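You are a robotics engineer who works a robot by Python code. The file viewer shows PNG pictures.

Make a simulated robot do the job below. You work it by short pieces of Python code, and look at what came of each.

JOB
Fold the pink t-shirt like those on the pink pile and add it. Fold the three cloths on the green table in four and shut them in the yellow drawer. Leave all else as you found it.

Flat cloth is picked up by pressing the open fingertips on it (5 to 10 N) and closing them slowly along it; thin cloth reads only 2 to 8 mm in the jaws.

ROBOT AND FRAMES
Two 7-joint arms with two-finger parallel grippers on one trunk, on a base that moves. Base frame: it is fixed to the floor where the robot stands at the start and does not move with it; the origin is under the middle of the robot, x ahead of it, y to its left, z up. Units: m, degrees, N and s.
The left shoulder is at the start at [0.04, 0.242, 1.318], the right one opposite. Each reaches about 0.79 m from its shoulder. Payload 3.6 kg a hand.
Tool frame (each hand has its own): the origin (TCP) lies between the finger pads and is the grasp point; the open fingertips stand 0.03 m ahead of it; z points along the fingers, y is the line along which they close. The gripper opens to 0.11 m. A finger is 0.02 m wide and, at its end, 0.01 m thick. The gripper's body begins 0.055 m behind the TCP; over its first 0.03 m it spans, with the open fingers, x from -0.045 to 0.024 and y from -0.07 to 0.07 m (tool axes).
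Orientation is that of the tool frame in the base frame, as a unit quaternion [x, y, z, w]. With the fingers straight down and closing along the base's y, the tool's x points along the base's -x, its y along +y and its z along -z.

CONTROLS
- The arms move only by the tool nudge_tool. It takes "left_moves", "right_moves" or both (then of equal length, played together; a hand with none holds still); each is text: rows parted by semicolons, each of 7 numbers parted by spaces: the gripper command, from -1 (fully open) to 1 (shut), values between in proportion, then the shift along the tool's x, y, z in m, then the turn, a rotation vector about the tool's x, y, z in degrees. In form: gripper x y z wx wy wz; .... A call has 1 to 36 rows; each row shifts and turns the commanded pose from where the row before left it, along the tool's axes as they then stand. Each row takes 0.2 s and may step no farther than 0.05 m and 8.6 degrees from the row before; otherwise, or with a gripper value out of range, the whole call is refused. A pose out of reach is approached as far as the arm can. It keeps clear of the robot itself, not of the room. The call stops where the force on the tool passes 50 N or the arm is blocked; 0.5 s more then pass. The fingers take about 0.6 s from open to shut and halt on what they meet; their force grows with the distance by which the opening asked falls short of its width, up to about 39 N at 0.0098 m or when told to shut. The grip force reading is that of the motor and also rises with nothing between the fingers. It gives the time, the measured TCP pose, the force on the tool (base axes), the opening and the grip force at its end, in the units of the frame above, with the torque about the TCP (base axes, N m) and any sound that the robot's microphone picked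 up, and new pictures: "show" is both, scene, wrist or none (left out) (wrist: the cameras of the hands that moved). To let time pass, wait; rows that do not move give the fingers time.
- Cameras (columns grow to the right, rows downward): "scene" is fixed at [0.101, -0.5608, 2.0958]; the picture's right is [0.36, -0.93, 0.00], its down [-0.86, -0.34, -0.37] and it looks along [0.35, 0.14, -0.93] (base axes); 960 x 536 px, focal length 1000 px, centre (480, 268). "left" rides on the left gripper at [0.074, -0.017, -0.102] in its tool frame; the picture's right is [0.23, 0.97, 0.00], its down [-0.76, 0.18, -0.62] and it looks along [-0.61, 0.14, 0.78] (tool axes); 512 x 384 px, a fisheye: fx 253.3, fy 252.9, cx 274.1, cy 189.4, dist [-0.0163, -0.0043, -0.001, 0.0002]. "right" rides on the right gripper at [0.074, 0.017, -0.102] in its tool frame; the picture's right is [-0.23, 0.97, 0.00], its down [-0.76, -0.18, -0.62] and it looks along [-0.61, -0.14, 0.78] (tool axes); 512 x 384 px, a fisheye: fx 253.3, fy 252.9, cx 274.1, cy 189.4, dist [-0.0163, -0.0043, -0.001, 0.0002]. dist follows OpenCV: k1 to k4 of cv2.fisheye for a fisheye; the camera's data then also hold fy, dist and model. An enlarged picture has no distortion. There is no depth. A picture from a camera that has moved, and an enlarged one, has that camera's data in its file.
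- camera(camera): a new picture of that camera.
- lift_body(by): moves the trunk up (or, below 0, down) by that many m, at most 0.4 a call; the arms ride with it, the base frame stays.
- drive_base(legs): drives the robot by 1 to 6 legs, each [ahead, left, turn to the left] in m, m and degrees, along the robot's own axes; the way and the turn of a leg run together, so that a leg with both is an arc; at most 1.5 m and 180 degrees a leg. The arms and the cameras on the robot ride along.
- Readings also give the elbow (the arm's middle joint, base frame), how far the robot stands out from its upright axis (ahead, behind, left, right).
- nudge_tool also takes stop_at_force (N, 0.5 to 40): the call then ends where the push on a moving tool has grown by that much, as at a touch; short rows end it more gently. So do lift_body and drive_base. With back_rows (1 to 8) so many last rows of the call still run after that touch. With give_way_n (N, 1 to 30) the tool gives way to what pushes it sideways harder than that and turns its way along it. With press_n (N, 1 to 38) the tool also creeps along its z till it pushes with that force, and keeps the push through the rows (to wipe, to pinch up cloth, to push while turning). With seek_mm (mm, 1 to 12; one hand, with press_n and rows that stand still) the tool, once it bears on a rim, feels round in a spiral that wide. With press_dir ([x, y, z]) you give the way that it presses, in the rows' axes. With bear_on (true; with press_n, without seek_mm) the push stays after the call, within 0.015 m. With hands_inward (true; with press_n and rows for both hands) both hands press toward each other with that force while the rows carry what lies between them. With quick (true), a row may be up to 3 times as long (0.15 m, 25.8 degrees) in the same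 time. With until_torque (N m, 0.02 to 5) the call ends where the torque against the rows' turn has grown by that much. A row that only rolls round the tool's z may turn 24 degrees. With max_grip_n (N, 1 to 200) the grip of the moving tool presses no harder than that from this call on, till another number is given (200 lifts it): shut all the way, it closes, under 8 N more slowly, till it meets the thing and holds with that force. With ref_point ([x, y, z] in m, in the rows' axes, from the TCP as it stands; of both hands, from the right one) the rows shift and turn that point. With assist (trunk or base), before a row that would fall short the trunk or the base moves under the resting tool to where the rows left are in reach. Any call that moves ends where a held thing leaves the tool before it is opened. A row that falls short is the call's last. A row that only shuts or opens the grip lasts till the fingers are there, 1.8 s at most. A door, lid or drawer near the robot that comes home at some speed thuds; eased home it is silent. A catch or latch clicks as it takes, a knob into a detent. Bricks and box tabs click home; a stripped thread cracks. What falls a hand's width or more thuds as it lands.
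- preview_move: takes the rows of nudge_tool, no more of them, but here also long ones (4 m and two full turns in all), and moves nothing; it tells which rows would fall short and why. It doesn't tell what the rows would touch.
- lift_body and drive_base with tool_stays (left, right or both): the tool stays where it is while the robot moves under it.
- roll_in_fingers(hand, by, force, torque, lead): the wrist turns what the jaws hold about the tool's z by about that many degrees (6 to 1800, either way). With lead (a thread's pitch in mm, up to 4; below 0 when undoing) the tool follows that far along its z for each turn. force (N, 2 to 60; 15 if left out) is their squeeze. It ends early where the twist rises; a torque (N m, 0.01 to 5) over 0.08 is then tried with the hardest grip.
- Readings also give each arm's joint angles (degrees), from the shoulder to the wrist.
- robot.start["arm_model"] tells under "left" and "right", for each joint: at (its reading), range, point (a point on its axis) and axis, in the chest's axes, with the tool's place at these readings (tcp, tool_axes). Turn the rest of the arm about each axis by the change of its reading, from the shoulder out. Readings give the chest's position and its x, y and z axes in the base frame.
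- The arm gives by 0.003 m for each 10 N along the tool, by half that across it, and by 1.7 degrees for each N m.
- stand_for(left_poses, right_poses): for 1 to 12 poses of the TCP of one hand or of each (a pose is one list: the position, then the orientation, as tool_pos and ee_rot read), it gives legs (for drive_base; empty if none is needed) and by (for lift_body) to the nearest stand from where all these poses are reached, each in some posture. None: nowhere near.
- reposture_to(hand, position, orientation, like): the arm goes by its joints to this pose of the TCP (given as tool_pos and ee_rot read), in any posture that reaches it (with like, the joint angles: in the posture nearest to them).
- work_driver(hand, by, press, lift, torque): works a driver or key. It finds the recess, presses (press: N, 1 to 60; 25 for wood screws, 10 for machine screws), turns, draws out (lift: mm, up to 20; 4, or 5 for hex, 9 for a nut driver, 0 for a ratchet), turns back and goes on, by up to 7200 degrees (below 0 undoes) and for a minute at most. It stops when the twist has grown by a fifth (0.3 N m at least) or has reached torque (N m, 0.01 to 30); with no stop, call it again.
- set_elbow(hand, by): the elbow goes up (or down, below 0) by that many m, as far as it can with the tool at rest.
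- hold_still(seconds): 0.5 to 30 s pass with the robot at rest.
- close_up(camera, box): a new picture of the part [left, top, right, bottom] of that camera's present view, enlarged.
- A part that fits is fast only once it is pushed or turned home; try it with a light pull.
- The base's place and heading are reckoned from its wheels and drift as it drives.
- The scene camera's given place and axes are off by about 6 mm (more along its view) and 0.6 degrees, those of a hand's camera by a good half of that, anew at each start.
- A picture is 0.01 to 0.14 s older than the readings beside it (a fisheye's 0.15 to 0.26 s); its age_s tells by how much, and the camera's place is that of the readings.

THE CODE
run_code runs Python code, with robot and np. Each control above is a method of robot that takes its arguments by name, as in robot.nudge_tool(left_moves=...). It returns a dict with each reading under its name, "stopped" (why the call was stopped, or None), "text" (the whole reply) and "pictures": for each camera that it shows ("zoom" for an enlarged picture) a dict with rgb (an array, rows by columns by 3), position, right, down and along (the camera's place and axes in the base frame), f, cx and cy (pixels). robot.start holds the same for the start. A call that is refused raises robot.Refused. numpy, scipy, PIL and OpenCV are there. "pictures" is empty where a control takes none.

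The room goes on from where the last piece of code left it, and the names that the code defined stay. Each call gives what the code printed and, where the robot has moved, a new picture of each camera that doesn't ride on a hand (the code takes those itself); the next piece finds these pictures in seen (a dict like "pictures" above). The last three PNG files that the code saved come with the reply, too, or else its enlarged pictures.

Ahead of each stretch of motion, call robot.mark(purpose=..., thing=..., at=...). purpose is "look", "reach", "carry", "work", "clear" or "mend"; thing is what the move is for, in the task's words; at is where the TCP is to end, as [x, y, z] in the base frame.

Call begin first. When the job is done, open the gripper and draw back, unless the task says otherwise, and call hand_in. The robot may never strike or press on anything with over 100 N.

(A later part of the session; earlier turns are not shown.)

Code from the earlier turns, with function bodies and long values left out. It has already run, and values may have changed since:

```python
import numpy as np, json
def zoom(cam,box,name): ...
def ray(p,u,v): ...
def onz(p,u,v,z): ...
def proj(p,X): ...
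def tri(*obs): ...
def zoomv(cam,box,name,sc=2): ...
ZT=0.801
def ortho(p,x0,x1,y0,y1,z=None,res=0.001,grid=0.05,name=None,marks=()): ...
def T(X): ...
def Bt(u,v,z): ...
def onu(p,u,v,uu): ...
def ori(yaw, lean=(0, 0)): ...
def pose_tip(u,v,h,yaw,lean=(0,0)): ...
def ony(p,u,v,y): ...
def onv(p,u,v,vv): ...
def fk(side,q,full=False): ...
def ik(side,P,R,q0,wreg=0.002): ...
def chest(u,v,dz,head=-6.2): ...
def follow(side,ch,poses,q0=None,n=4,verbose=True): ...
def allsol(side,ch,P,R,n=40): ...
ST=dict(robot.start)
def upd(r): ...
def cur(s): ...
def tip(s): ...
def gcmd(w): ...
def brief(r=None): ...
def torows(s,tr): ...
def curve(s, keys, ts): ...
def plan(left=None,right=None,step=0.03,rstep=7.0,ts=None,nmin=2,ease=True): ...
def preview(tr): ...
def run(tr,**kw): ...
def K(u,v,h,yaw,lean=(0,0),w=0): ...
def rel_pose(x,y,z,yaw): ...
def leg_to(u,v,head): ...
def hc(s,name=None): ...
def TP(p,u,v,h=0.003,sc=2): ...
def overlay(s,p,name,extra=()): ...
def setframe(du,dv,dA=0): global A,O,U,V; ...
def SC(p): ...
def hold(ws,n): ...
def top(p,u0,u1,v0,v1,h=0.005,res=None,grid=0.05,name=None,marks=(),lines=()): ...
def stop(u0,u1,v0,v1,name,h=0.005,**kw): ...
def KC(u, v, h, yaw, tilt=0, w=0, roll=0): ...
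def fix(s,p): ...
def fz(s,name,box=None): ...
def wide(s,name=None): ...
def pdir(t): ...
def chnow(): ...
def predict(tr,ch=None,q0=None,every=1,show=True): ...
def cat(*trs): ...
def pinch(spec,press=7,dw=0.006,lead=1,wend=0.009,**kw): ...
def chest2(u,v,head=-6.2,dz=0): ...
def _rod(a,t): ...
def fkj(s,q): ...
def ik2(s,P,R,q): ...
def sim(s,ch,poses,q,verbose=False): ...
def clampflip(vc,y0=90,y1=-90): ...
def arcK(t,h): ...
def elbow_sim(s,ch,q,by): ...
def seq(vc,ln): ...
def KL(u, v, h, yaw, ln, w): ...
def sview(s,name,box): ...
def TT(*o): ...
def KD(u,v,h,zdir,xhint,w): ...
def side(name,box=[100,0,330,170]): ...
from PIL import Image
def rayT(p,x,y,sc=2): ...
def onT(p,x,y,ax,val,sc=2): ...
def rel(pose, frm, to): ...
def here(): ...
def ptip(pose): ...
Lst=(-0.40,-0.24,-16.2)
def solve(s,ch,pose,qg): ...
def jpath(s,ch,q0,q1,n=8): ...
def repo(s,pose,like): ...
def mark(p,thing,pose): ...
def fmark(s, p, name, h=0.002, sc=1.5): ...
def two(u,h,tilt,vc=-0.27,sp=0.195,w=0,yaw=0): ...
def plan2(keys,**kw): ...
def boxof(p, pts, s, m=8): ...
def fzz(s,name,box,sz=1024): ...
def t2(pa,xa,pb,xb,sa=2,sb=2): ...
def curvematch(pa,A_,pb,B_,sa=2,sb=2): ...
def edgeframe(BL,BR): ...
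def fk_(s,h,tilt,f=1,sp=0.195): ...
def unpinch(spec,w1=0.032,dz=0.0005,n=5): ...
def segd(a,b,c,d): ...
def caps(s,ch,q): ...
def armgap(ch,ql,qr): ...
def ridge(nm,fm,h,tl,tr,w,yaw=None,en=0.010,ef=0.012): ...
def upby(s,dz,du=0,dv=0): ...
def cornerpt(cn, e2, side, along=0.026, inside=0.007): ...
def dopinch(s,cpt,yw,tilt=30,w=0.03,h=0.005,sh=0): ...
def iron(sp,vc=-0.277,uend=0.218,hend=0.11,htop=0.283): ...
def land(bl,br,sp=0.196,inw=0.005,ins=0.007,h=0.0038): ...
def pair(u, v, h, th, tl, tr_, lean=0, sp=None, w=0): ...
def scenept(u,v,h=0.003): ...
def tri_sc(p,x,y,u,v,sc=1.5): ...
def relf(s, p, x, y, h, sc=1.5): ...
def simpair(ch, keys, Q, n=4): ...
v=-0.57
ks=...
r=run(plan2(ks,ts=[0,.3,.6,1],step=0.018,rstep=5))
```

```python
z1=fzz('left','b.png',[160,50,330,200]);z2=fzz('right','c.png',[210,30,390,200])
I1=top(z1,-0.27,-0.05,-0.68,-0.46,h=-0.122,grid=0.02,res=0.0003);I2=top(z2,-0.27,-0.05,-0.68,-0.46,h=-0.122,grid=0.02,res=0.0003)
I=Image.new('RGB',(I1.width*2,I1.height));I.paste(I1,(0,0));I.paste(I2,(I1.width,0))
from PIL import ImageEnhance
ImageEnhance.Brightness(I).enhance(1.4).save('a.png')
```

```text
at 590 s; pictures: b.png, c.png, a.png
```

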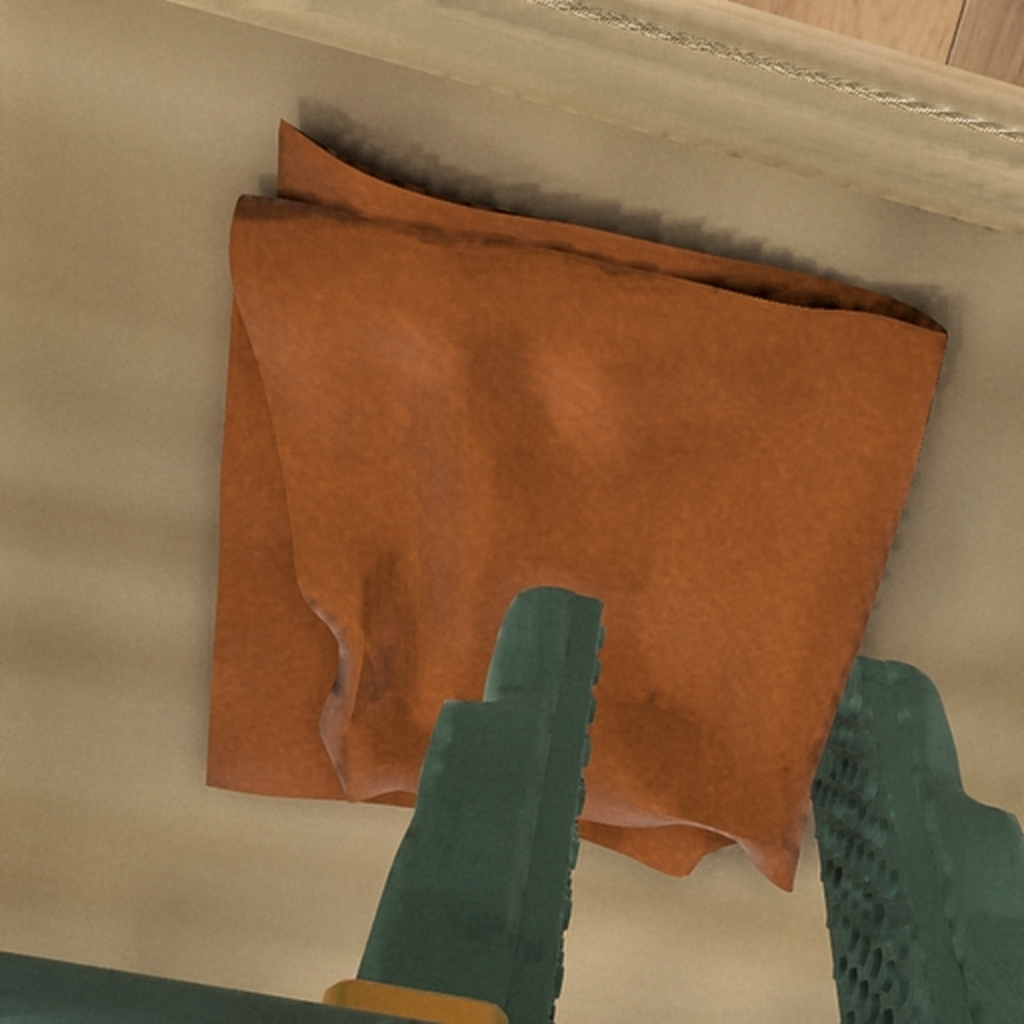

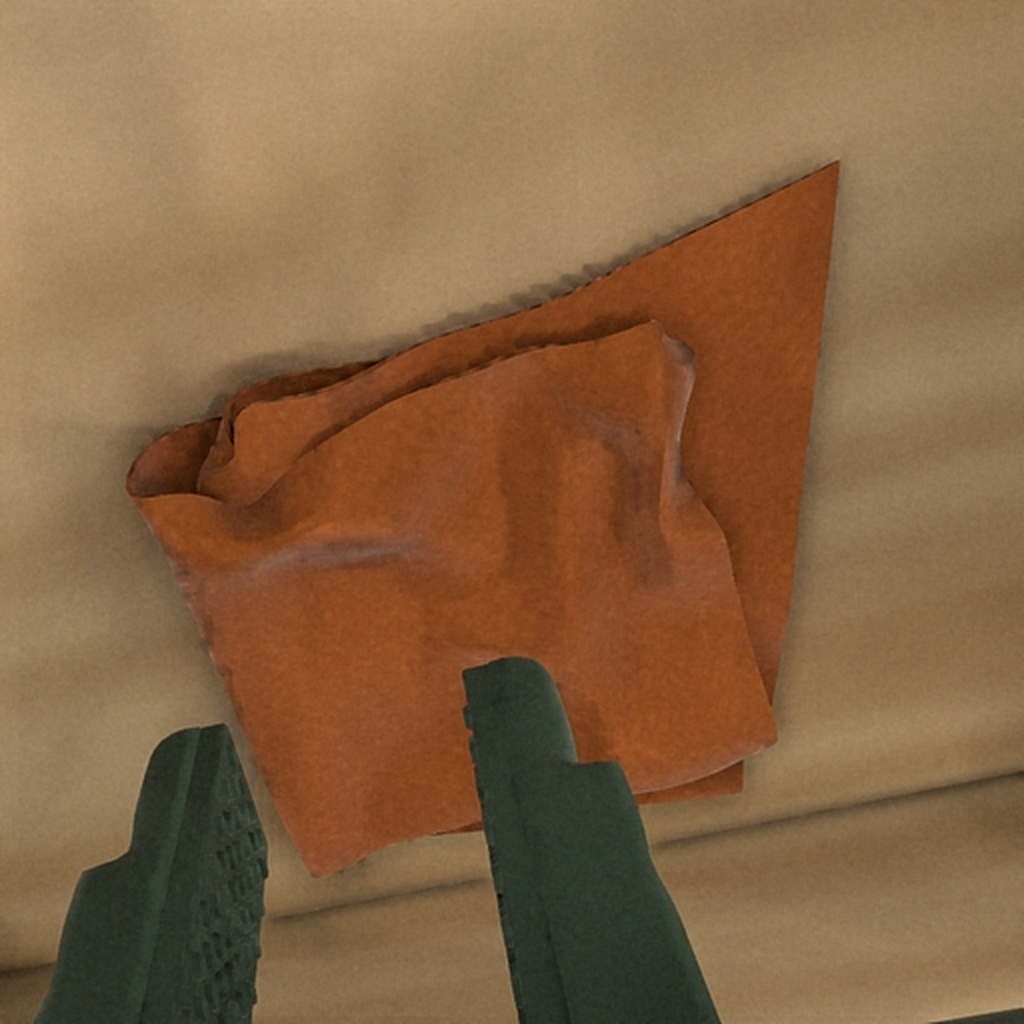

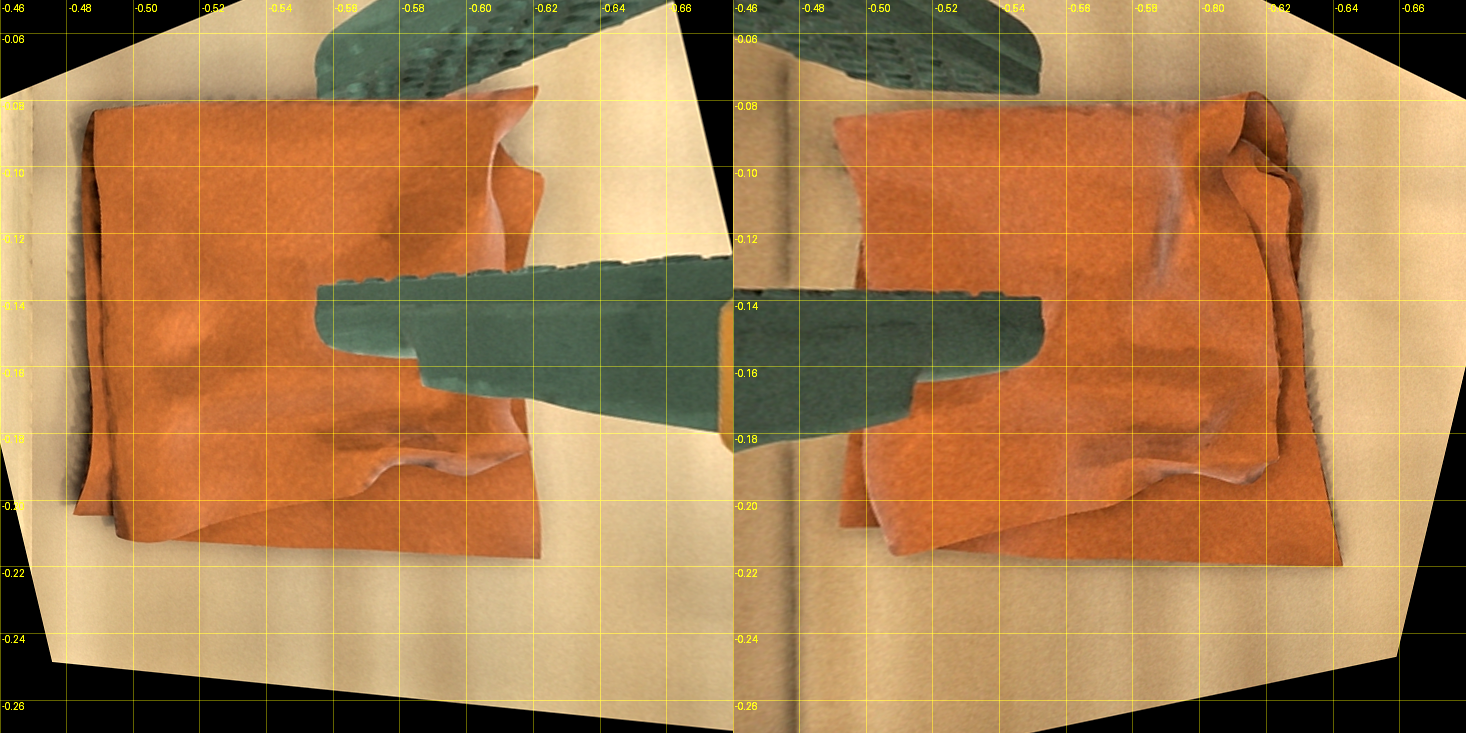

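```python
ps=stop(0.34,0.62,-0.70,-0.42,'a.png',grid=0.02)
ps=stop(0.34,0.62,-0.88,-0.60,'b.png',grid=0.02)
```

```text
at 590 s; pictures: a.png, b.png
```

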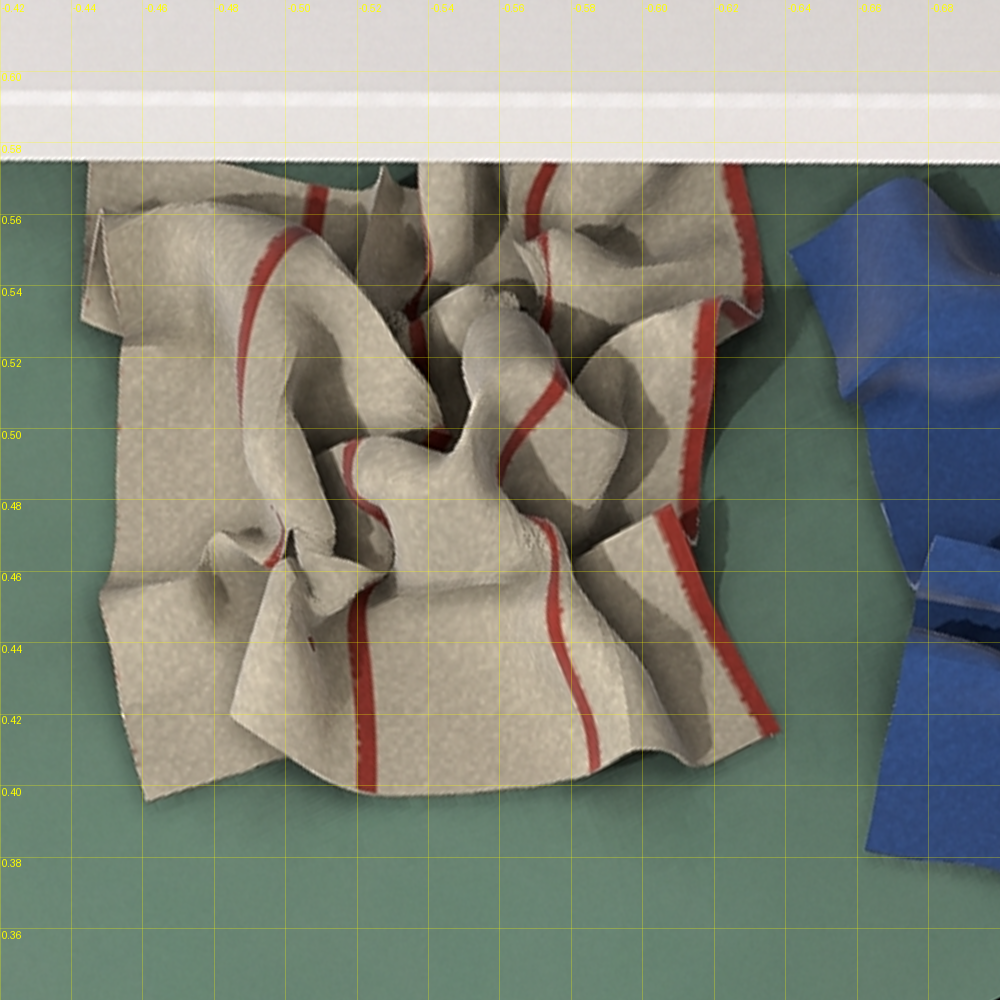

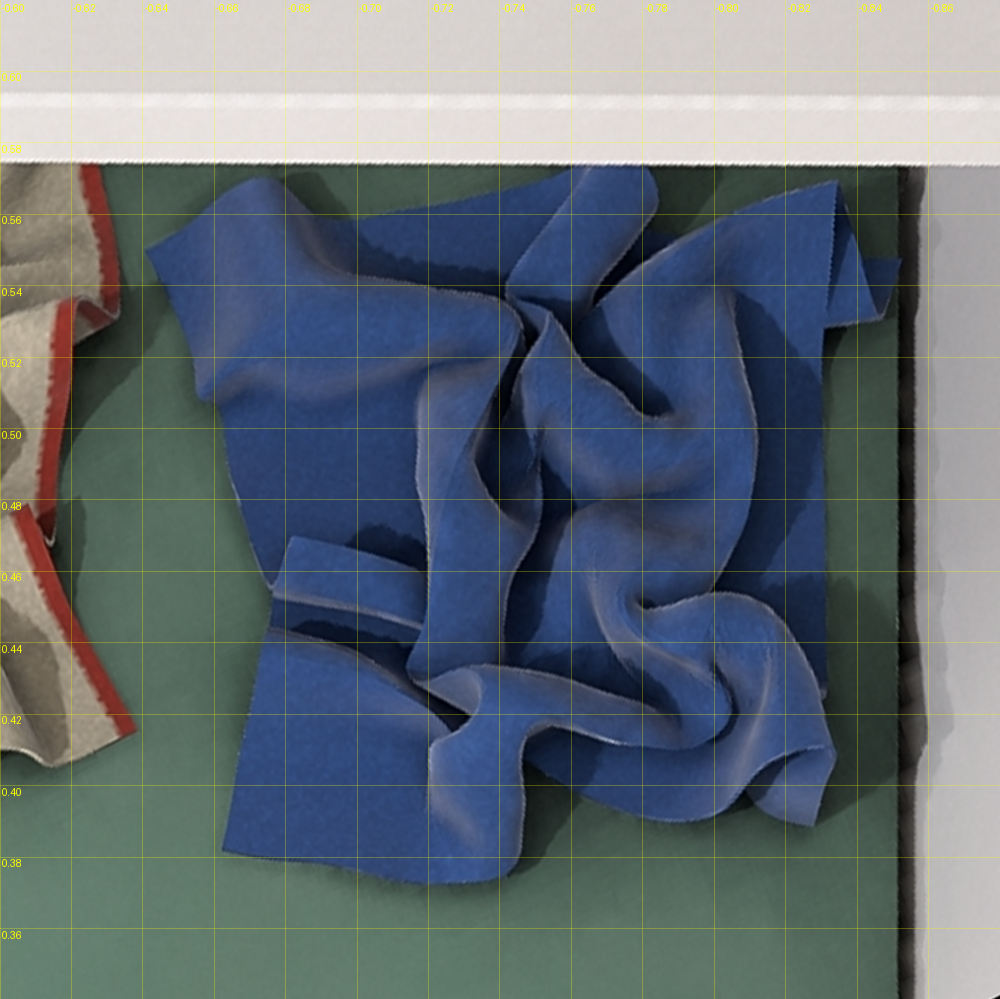

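```python
print([ (k,ST[k]) for k in ST if 'stand' in k or 'out' in k or 'robot' in k])
print(ST['text'][:1800])
ql=np.array([80,20,-100,80,70,-80,100.])
for st in((-0.21,-0.23,-36.2),(-0.23,-0.24,-40.2),(-0.245,-0.24,-46.2),(-0.26,-0.24,-46.2),(-0.26,-0.24,-54.2)):
    chG=chest2(*st)
    for tl in(30,38):
        q,i=sim('left',chG,[KC(0.33,-0.45,0.08,5,tl),KC(0.409,-0.483,0.0,14,tl)],ql);print(st,tl,q.round(0),i)
```

```text
[('robot x, y, heading', [0.0366, -0.2259, -47.4]), ('stands out', [0.55, 0.3, 0.31, 0.45]), ("left joints allow a turn about the tool's z of", [240.0, -100.0]), ("right joints allow a turn about the tool's z of", [220.0, -130.0])]
time_s: 590.2
left_tool_pos: [0.2794, -0.5255, 0.8258]
left_ee_rot: [0.743, 0.669, 0.001, 0.001]
left_ft_force: [0.5, 0.2, -0.4]
left_torque: [-0.04, 0.07, 0.0]
left_gripper_width: 0.0291
left_grip_force: 0.1
left_joint angles: [78.6, 8.3, -99.6, 96.8, 97.9, -96.7, 72.3]
left_elbow: [0.4741, -0.3191, 1.0741]
right_tool_pos: [0.2648, -0.6514, 0.8255]
right_ee_rot: [-0.663, 0.741, 0.069, 0.078]
right_ft_force: [0.1, 0.0, 0.3]
right_torque: [-0.01, 0.01, -0.01]
right_gripper_width: 0.0288
right_grip_force: 0.1
right_joint angles: [64.3, 30.7, -73.2, 91.1, 104.8, -102.9, -42.8]
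right_elbow: [-0.0279, -0.712, 1.033]
left joints allow a turn about the tool's z of: [240.0, -100.0]
right joints allow a turn about the tool's z of: [220.0, -130.0]
trunk travel left (down, up): [-0.301, 0.462]
robot x, y, heading: [0.0366, -0.2259, -47.4]
stands out: [0.55, 0.3, 0.31, 0.45]
chest position: [0.0723, -0.2668, 1.1878]
chest axes: [[0.6737, -0.7241, -0.1473], [0.7321, 0.6812, 0.0], [0.1003, -0.1079, 0.9891]]
(-0.21, -0.23, -36.2) 30 [ 80.  -8. -96.  29.  76. -85. 118.] {'step': 21, 'margin': 15, 'err': np.float64(0.0), 'elbv': np.float64(-0.262), 'path': 97}
(-0.21, -0.23, -36.2) 38 [ 78.  -8. -99.  33.  69. -88. 127.] {'step': 19, 'margin': 15, 'err': np.float64(0.0), 'elbv': np.float64(-0.262), 'path': 103}
(-0.23, -0.24, -40.2) 30 [ 80.   3. -96.  41.  77. -87. 122.] {'step': 16, 'margin': 26, 'err': np.float64(0.0), 'elbv': np.float64(-0.254), 'path': 90}
(-0.23, -0.24, -40.2) 38 [ 79.   3. -99.  44.  70. -90. 131.] {'step': 16, 'margin': 20, 'err': np.float64(0.0), 'elbv': np.float64(-0.256), 'path': 97}
(-0.245, -0.24, -46.2) 30 [ 81.  15. -96.  51.  78. -89. 127.] {'step': 13, 'margin': 26, 'err': np.float64(0.0), 'elbv': np.float64(-0.248), 'path': 87}
(-0.245, -0.24, -46.2) 38 [ 80.  14. -99.  54.  72. -92. 135.] {'step': 13, 'margin': 18, 'err': np.float64(0.0), 'elbv': np.float64(-0.252), 'path': 95}
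(-0.26, -0.24, -46.2) 30 [ 81.  14. -96.  45.  78. -86. 123.] {'step': 15, 'margin': 30, 'err': np.float64(0.0), 'elbv': np.float64(-0.255), 'path': 86}
(-0.26, -0.24, -46.2) 38 [ 80.  13. -98.  49.  71. -89. 131.] {'step': 14, 'margin': 22, 'err': np.float64(0.0), 'elbv': np.float64(-0.257), 'path': 94}
(-0.26, -0.24, -54.2) 30 [ 81.  30. -97.  62.  79. -90. 132.] {'step': 11, 'margin': 24, 'err': np.float64(0.0), 'elbv': np.float64(-0.275), 'path': 85}
(-0.26, -0.24, -54.2) 38 [ 80.  28. -99.  65.  73. -94. 141.] {'step': 11, 'margin': 16, 'err': np.float64(0.0), 'elbv': np.float64(-0.275), 'path': 93}
at 590 s; pictures: none, as the robot has not moved
```

```python
def chk(tr,ch=None,Q=None):
    ch=ch or chnow();Q=dict(Q or {s:np.array(ST[s+'_joint angles']) for s in('left','right')});o=dict(err=0,mar=99,gap=(9,),elb=9,step=0)
    for i in range(len(next(iter(tr.values())))):
        for s in tr:
            Q[s],inf=sim(s,ch,[tr[s][i]],Q[s]);o['err']=max(o['err'],float(inf['err']));o['mar']=min(o['mar'],inf['margin']);o['step']=max(o['step'],inf['step'])
            if s=='right':o['elb']=min(o['elb'],float(inf['elbv']))
        o['gap']=min(o['gap'],armgap(ch,Q['left'],Q['right']))
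    print(o,{s:Q[s].round(0).tolist() for s in Q},'rows',i+1);return Q
Dn=here();print(Dn)
parkL=KC(0.12,-0.42,0.15,0,30,0.03);park=rel(parkL,Lst,Dn);print(ptip(park))
kL=[KC(-0.09,-0.495,0.09,-70,6,0.028),KC(0.07,-0.47,0.11,-25,22,0.026),KC(0.2,-0.45,0.08,8,30,0.024)]
kR=[KC(-0.125,-0.645,0.10,62,16,0.03),KC(-0.095,-0.66,0.15,12,24,0.03),park]
tr=plan(left=kL,right=kR,ts=[0,.27,.66,1],step=0.035,rstep=8)
Q=chk(tr)
```

```text
(np.float64(-0.39820033473322003), np.float64(-0.23793401585205623), -47.4)
[-0.039 -0.666  0.155]
{'err': 0, 'mar': 27, 'gap': (np.float64(0.057), 'body', 'body'), 'elb': -0.769, 'step': 11} {'left': [94.0, 31.0, -104.0, 88.0, 90.0, -102.0, 145.0], 'right': [84.0, 31.0, -80.0, 109.0, 83.0, -102.0, 98.0]} rows 17
at 590 s; pictures: none, as the robot has not moved
```

```python
mark('reach','gray cloth, near left corner',KC(0.409,-0.483,0.005,14,30,0.024))
r=run(tr);brief(r)
Gst=(-0.262,-0.232,-47.4)
lg=leg_to(*Gst);print(lg)
r=upd(robot.drive_base(legs=[lg]));brief(r);print(here())
p1=wide('left','b.png');p2=wide('right','c.png')
```

```text
left tip [ 0.208 -0.45   0.085] w 0.023 gf 0.0 F [0.3, 0.4, -0.2] q [94.3, 30.7, -103.7, 88.3, 89.7, -101.7, 144.4] elb [ 0.116 -0.186  1.158]
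right tip [-0.039 -0.665  0.154] w 0.0288 gf 0.1 F [-0.2, 0.0, 0.4] q [83.0, 30.9, -78.7, 109.4, 82.9, -102.5, 98.1] elb [-0.383 -0.752  1.115]
t 594.8 base [0.0366, -0.2259, -47.4] chest [0.0723, -0.2667, 1.1878]
[0.09857048875193632, 0.09417856695011889, 0.0]
left tip [ 0.349 -0.445  0.085] w 0.023 gf 0.1 F [0.4, 0.5, -0.2] q [94.3, 30.7, -103.7, 88.3, 89.7, -101.7, 144.4] elb [ 0.256 -0.181  1.158]
right tip [ 0.102 -0.66   0.154] w 0.0288 gf 0.0 F [0.0, 0.2, 0.3] q [83.0, 30.9, -78.7, 109.4, 83.0, -102.5, 98.1] elb [-0.243 -0.747  1.115]
t 597.2 base [0.1761, -0.2378, -46.9] chest [0.2124, -0.2773, 1.1874]
(np.float64(-0.2582310829261803), np.float64(-0.23469850220233662), -46.9)
at 597 s; pictures: scene, b.png, c.png
```

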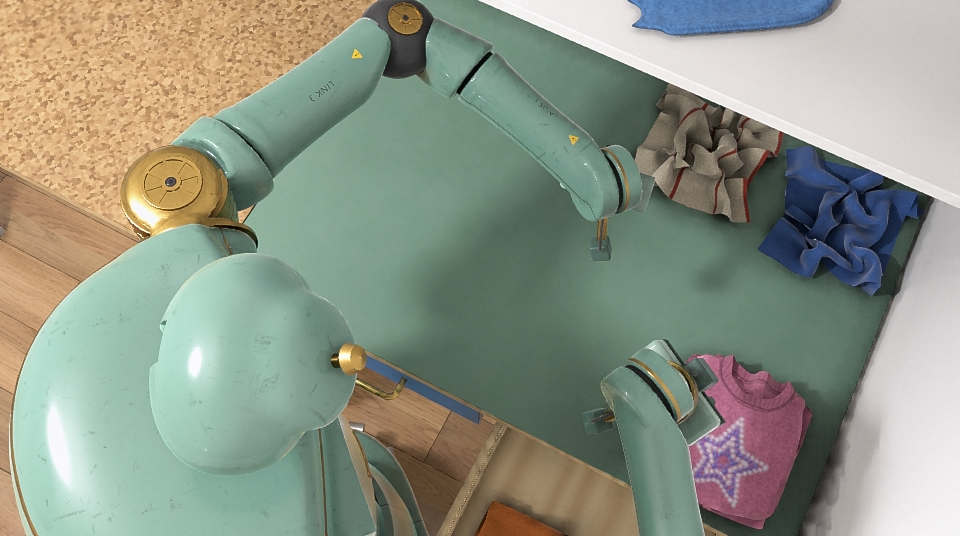

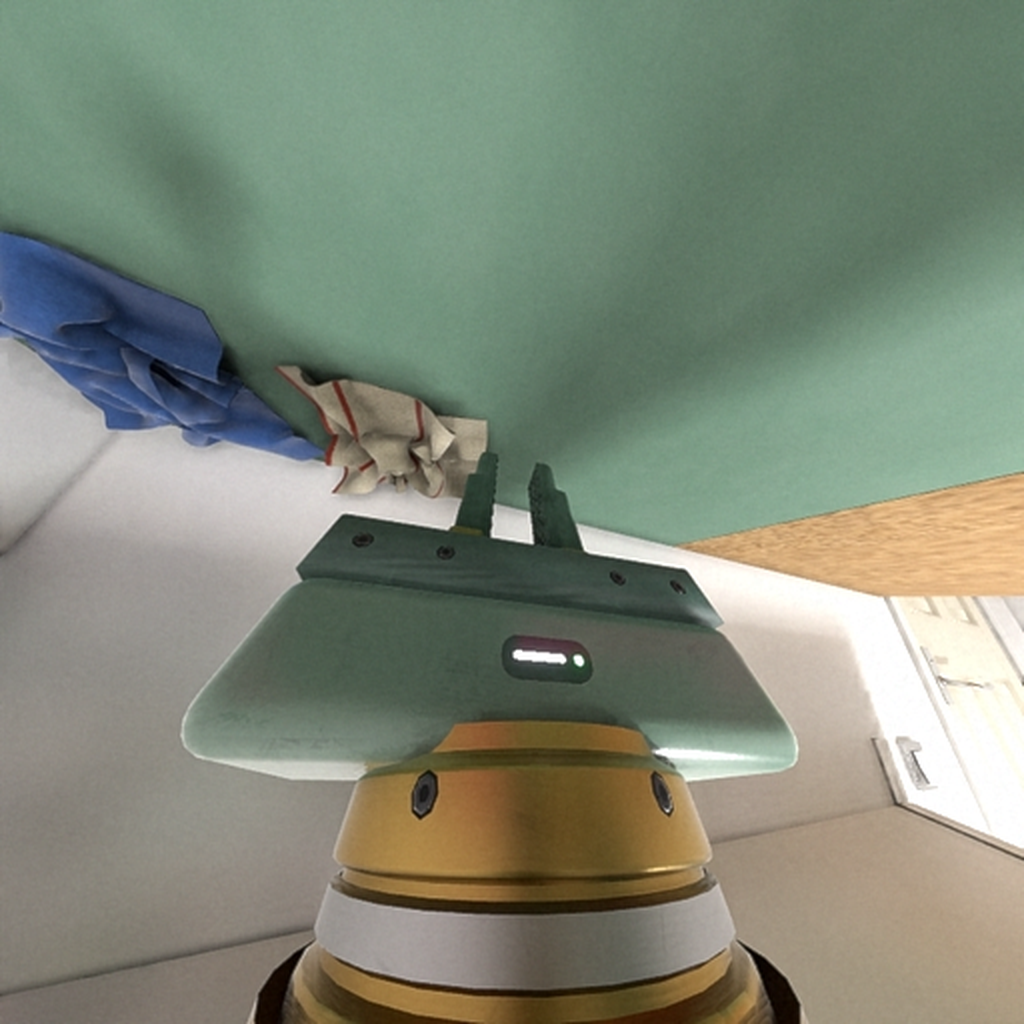

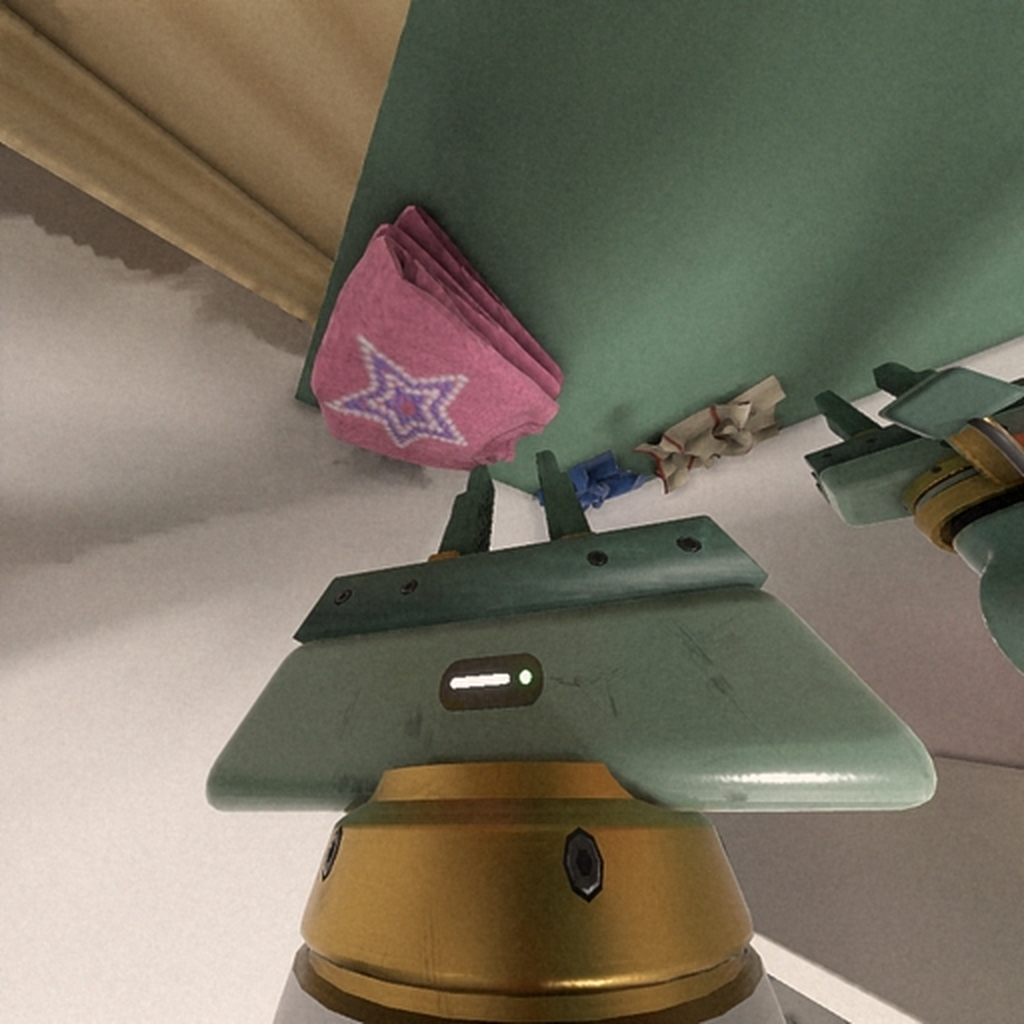

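```python
z=fzz('left','b.png',[140,70,270,190])
print('corner',TP(p1,487,420,0.002),TP(p1,437,416,0.002))
```

```text
corner [ 0.406 -0.462] [ 0.423 -0.507]
at 597 s; pictures: b.png
```

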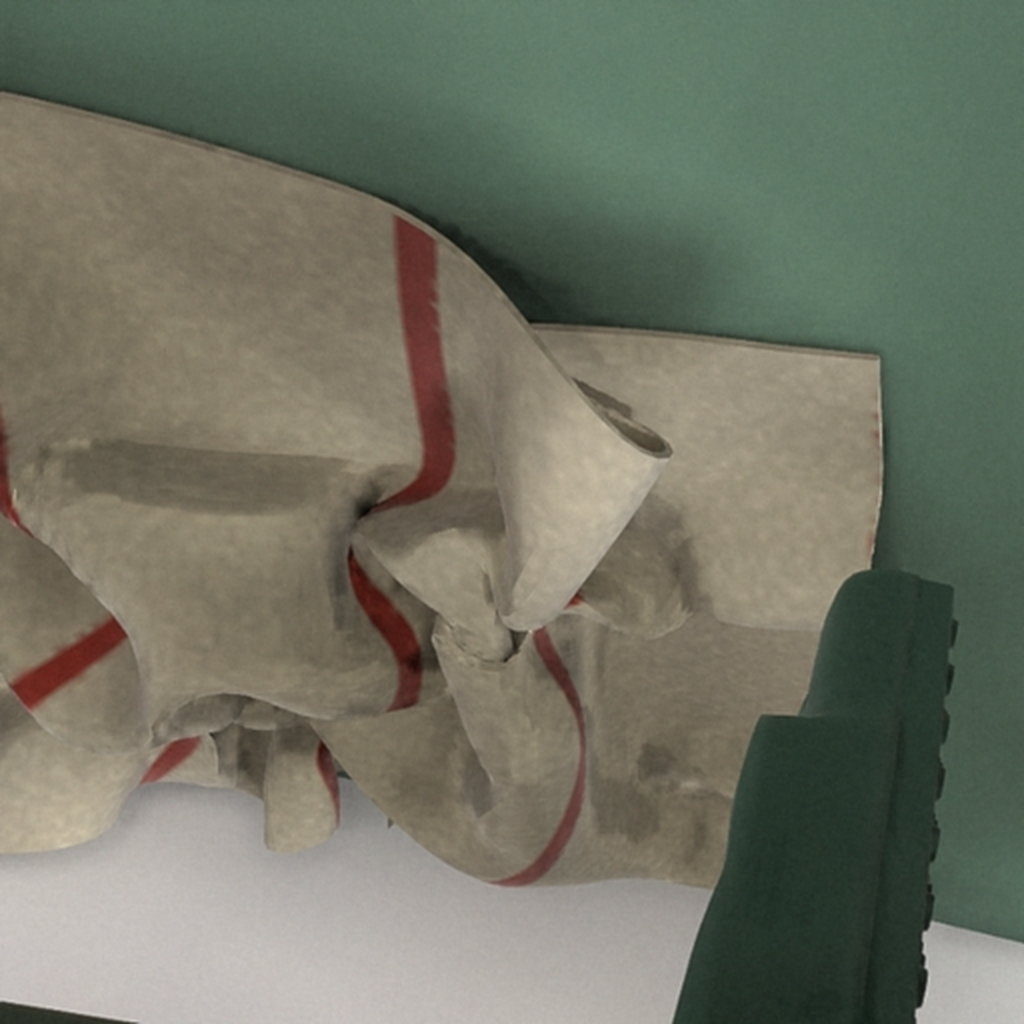

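```python
k=KC(0.407,-0.458,0.012,18,30,0.026)
tr=plan(left=[KC(0.385,-0.45,0.04,15,30,0.025),k],ts=[0,.6,1],step=0.025);chk(tr)
r=run(tr);brief(r)
p=fz('left','b.png',[150,65,350,235]);fmark('left',p,'b.png')
```

```text
{'err': 0, 'mar': 29, 'gap': (np.float64(0.13), 'wrist', 'body'), 'elb': 9, 'step': 9} {'left': [85.0, 20.0, -102.0, 57.0, 85.0, -90.0, 133.0], 'right': [83.0, 31.0, -79.0, 109.0, 83.0, -102.0, 98.0]} rows 5
left tip [ 0.415 -0.455  0.018] w 0.026 gf 0.0 F [0.3, 0.4, -0.1] q [85.3, 20.5, -101.6, 57.1, 84.2, -90.4, 133.1] elb [ 0.23  -0.229  1.11 ]
right tip [ 0.102 -0.66   0.155] w 0.0288 gf 0.1 F [-0.3, 0.0, 0.5] q [83.0, 30.9, -78.7, 109.4, 83.0, -102.5, 98.1] elb [-0.243 -0.747  1.115]
t 598.6 base [0.1761, -0.2378, -46.9] chest [0.2121, -0.2771, 1.1875]
at 599 s; pictures: scene, b.png
```

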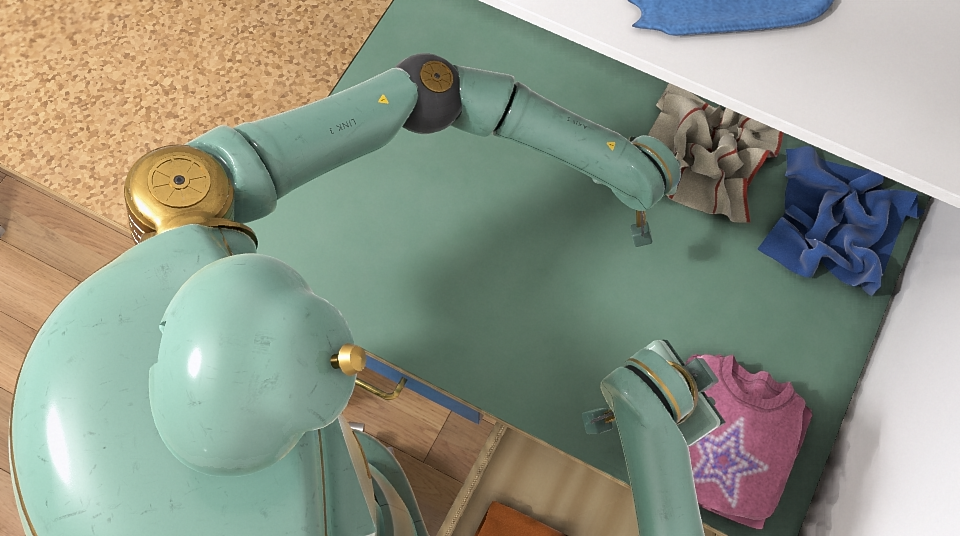

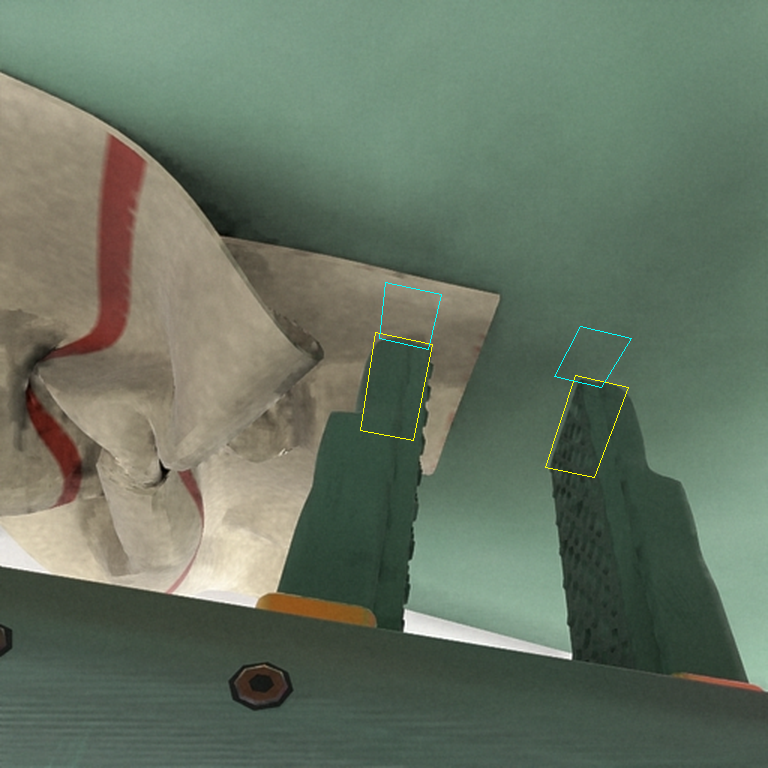

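```python
cn=TP(p,499,295,0.0012,1.5);e2=TP(p,225,236,0.0012,1.5);print(cn,e2)
cpt,yw_=cornerpt(cn,e2,'left',along=0.025,inside=0.007);print(cpt,yw_)
d=(e2-cn)/np.linalg.norm(e2-cn)
r=run(plan(left=[KC(*(cpt-0.018*d),0.0055,yw_,30,0.028),KC(*cpt,0.0045,yw_,30,0.028)],step=0.01));brief(r)
p=fz('left','b.png');fmark('left',p,'b.png')
```

```text
[ 0.405 -0.462] [ 0.421 -0.507]
[ 0.41997074 -0.4832103 ] 19.573125830410156
left tip [ 0.429 -0.48   0.009] w 0.026 gf 0.0 F [0.5, 0.2, 0.4] q [83.1, 10.7, -99.8, 37.9, 83.6, -86.2, 124.3] elb [ 0.2   -0.273  1.098]
right tip [ 0.102 -0.66   0.154] w 0.0288 gf 0.0 F [-0.3, -0.1, 0.4] q [83.0, 30.9, -78.7, 109.4, 83.0, -102.5, 98.1] elb [-0.243 -0.747  1.115]
t 600.7 base [0.1761, -0.2378, -46.9] chest [0.212, -0.2773, 1.1875]
at 601 s; pictures: scene, b.png
```

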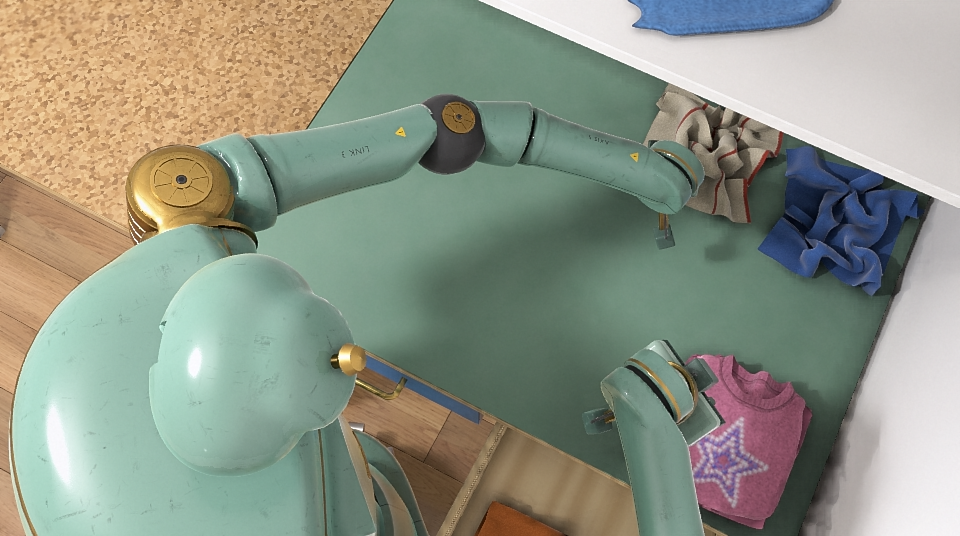

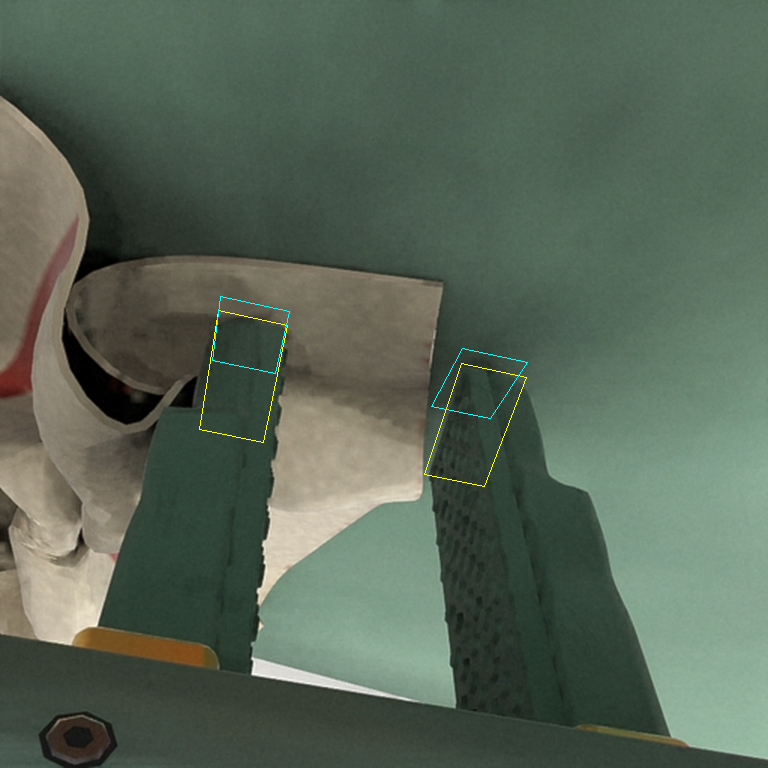

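```python
P0=tip('left')
r=run(plan(left=[KC(*(cpt+0.002*np.array([1,0.3])),0.002,yw_,30,0.028)],nmin=1,ease=False))
tr={'left':[upby('left',0)]+[upby('left',0,du=-0.004*k,dv=0.008*k) for k in(1,2,3,4)]}
r=run(tr,press_n=2,press_dir=pdir(30));brief(r)
p=fz('left','b.png');fmark('left',p,'b.png')
```

```text
left tip [ 0.414 -0.448  0.008] w 0.0263 gf 0.1 F [0.5, -0.1, 1.5] q [83.8, 20.9, -100.6, 57.1, 83.1, -90.8, 134.5] elb [ 0.229 -0.225  1.104]
right tip [ 0.101 -0.66   0.155] w 0.0288 gf 0.1 F [-0.4, 0.4, 0.7] q [83.0, 30.9, -78.7, 109.4, 83.0, -102.4, 98.1] elb [-0.243 -0.747  1.115]
t 602.7 base [0.1761, -0.2378, -46.9] chest [0.2121, -0.2769, 1.1875]
at 603 s; pictures: scene, b.png
```

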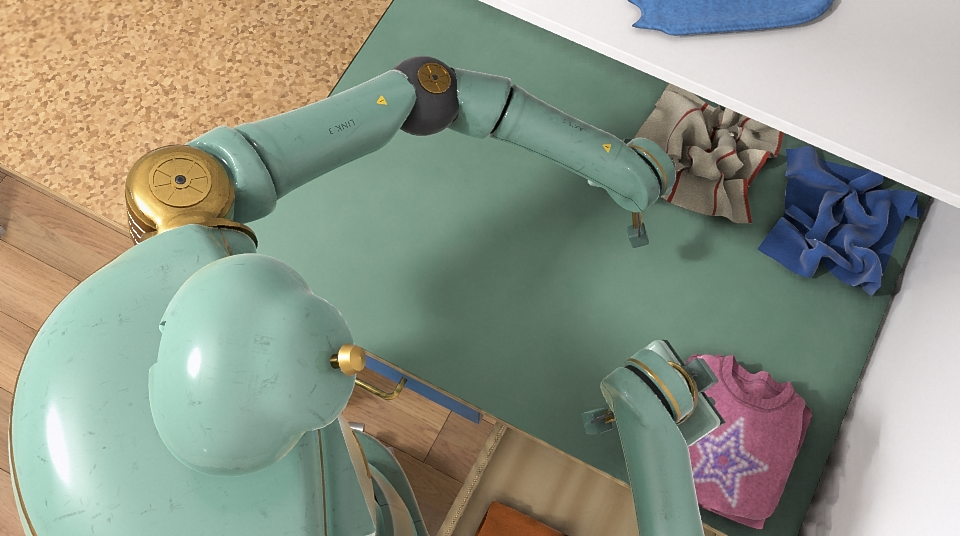

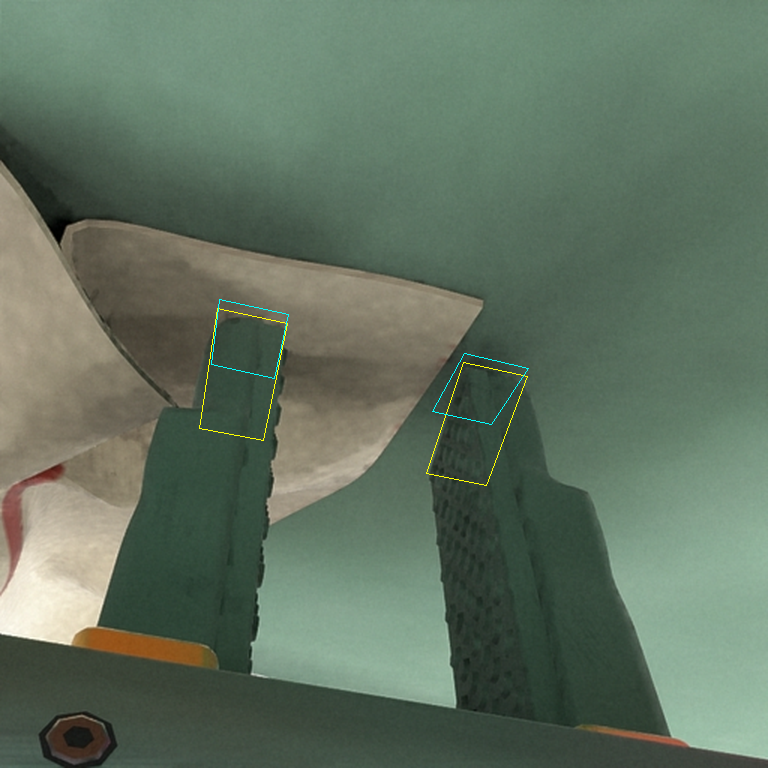

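```python
cn=TP(p,483,301,0.0012,1.5);e2=TP(p,230,246,0.0012,1.5);print(cn,e2)
cpt,yw_=cornerpt(cn,e2,'left',along=0.024,inside=0.0065);print(cpt,yw_)
c0=T(cur('left')[0]+cur('left')[1]@np.array([0.01,0,0.03]))[:2]
r=run(plan(left=[KC(*(0.8*c0+0.2*cpt),0.006,yw_,30,0.026),KC(*cpt,0.005,yw_,30,0.026)],nmin=3,ease=False));brief(r)
p=fz('left','b.png');fmark('left',p,'b.png')
```

```text
[ 0.391 -0.444] [ 0.403 -0.476]
[ 0.4055131 -0.4641896] 20.556045219583496
left tip [ 0.414 -0.461  0.009] w 0.026 gf 0.1 F [0.4, 0.3, 0.0] q [83.5, 17.0, -100.0, 51.0, 83.9, -91.4, 133.6] elb [ 0.22  -0.244  1.101]
right tip [ 0.101 -0.66   0.154] w 0.0288 gf 0.1 F [-0.4, 0.4, 0.6] q [83.0, 30.9, -78.7, 109.4, 83.0, -102.5, 98.1] elb [-0.243 -0.747  1.115]
t 603.6 base [0.1761, -0.2378, -46.9] chest [0.2121, -0.2773, 1.1875]
at 604 s; pictures: scene, b.png
```

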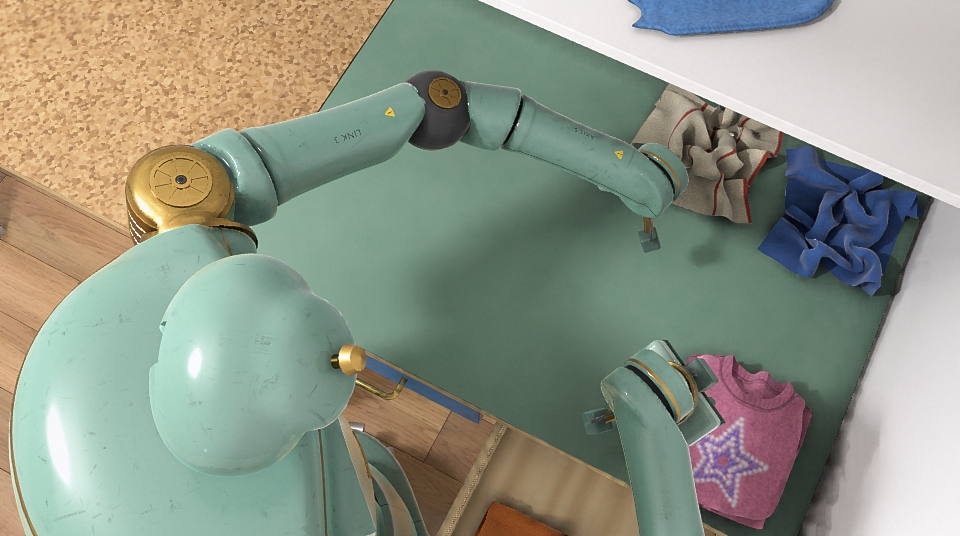

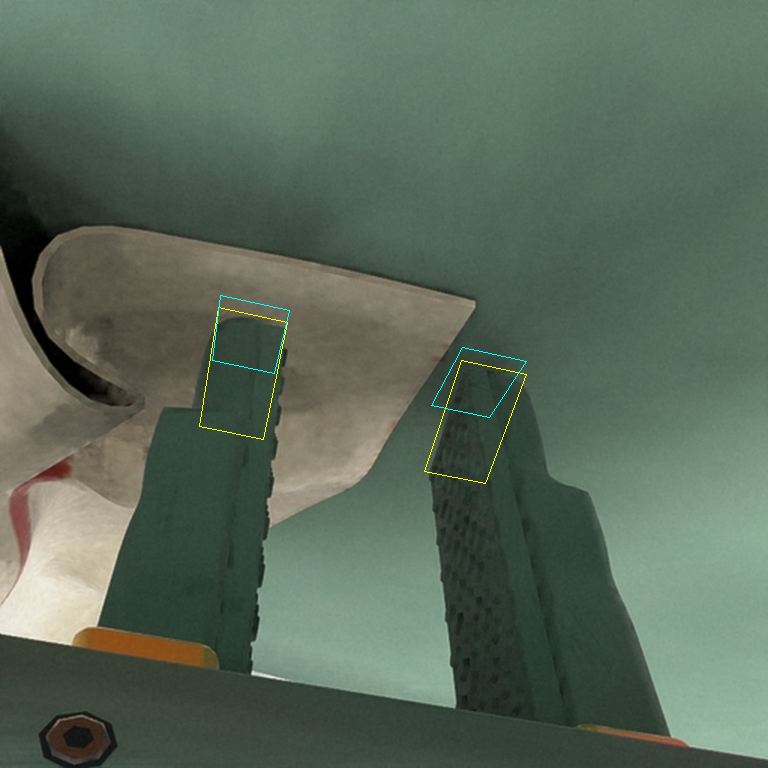

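```python
cn=TP(p,475,302,0.003,1.5);e2=TP(p,230,246,0.003,1.5);print(cn,e2)
cpt,yw_=cornerpt(cn,e2,'left',along=0.024,inside=0.006);print(cpt,yw_)
c0=T(cur('left')[0]+cur('left')[1]@np.array([0.01,0,0.03]))[:2]
r=run(plan(left=[KC(*c0,0.014,yw_,30,0.026),KC(*cpt,0.015,yw_,30,0.026),KC(*cpt,0.007,yw_,30,0.026)],step=0.009,ease=False));brief(r)
p=fz('left','b.png');fmark('left',p,'b.png',h=0.003)
```

```text
[ 0.39  -0.458] [ 0.402 -0.489]
[ 0.40425927 -0.47821567] 21.161259816828316
left tip [ 0.413 -0.475  0.012] w 0.026 gf 0.1 F [0.3, 0.4, -0.1] q [83.3, 13.3, -98.8, 45.2, 84.4, -91.1, 131.2] elb [ 0.209 -0.262  1.1  ]
right tip [ 0.102 -0.66   0.154] w 0.0288 gf 0.1 F [-0.5, 0.2, 0.8] q [83.0, 30.9, -78.7, 109.4, 83.0, -102.5, 98.1] elb [-0.243 -0.747  1.115]
t 604.8 base [0.1761, -0.2378, -46.9] chest [0.2123, -0.2771, 1.1875]
at 605 s; pictures: scene, b.png
```

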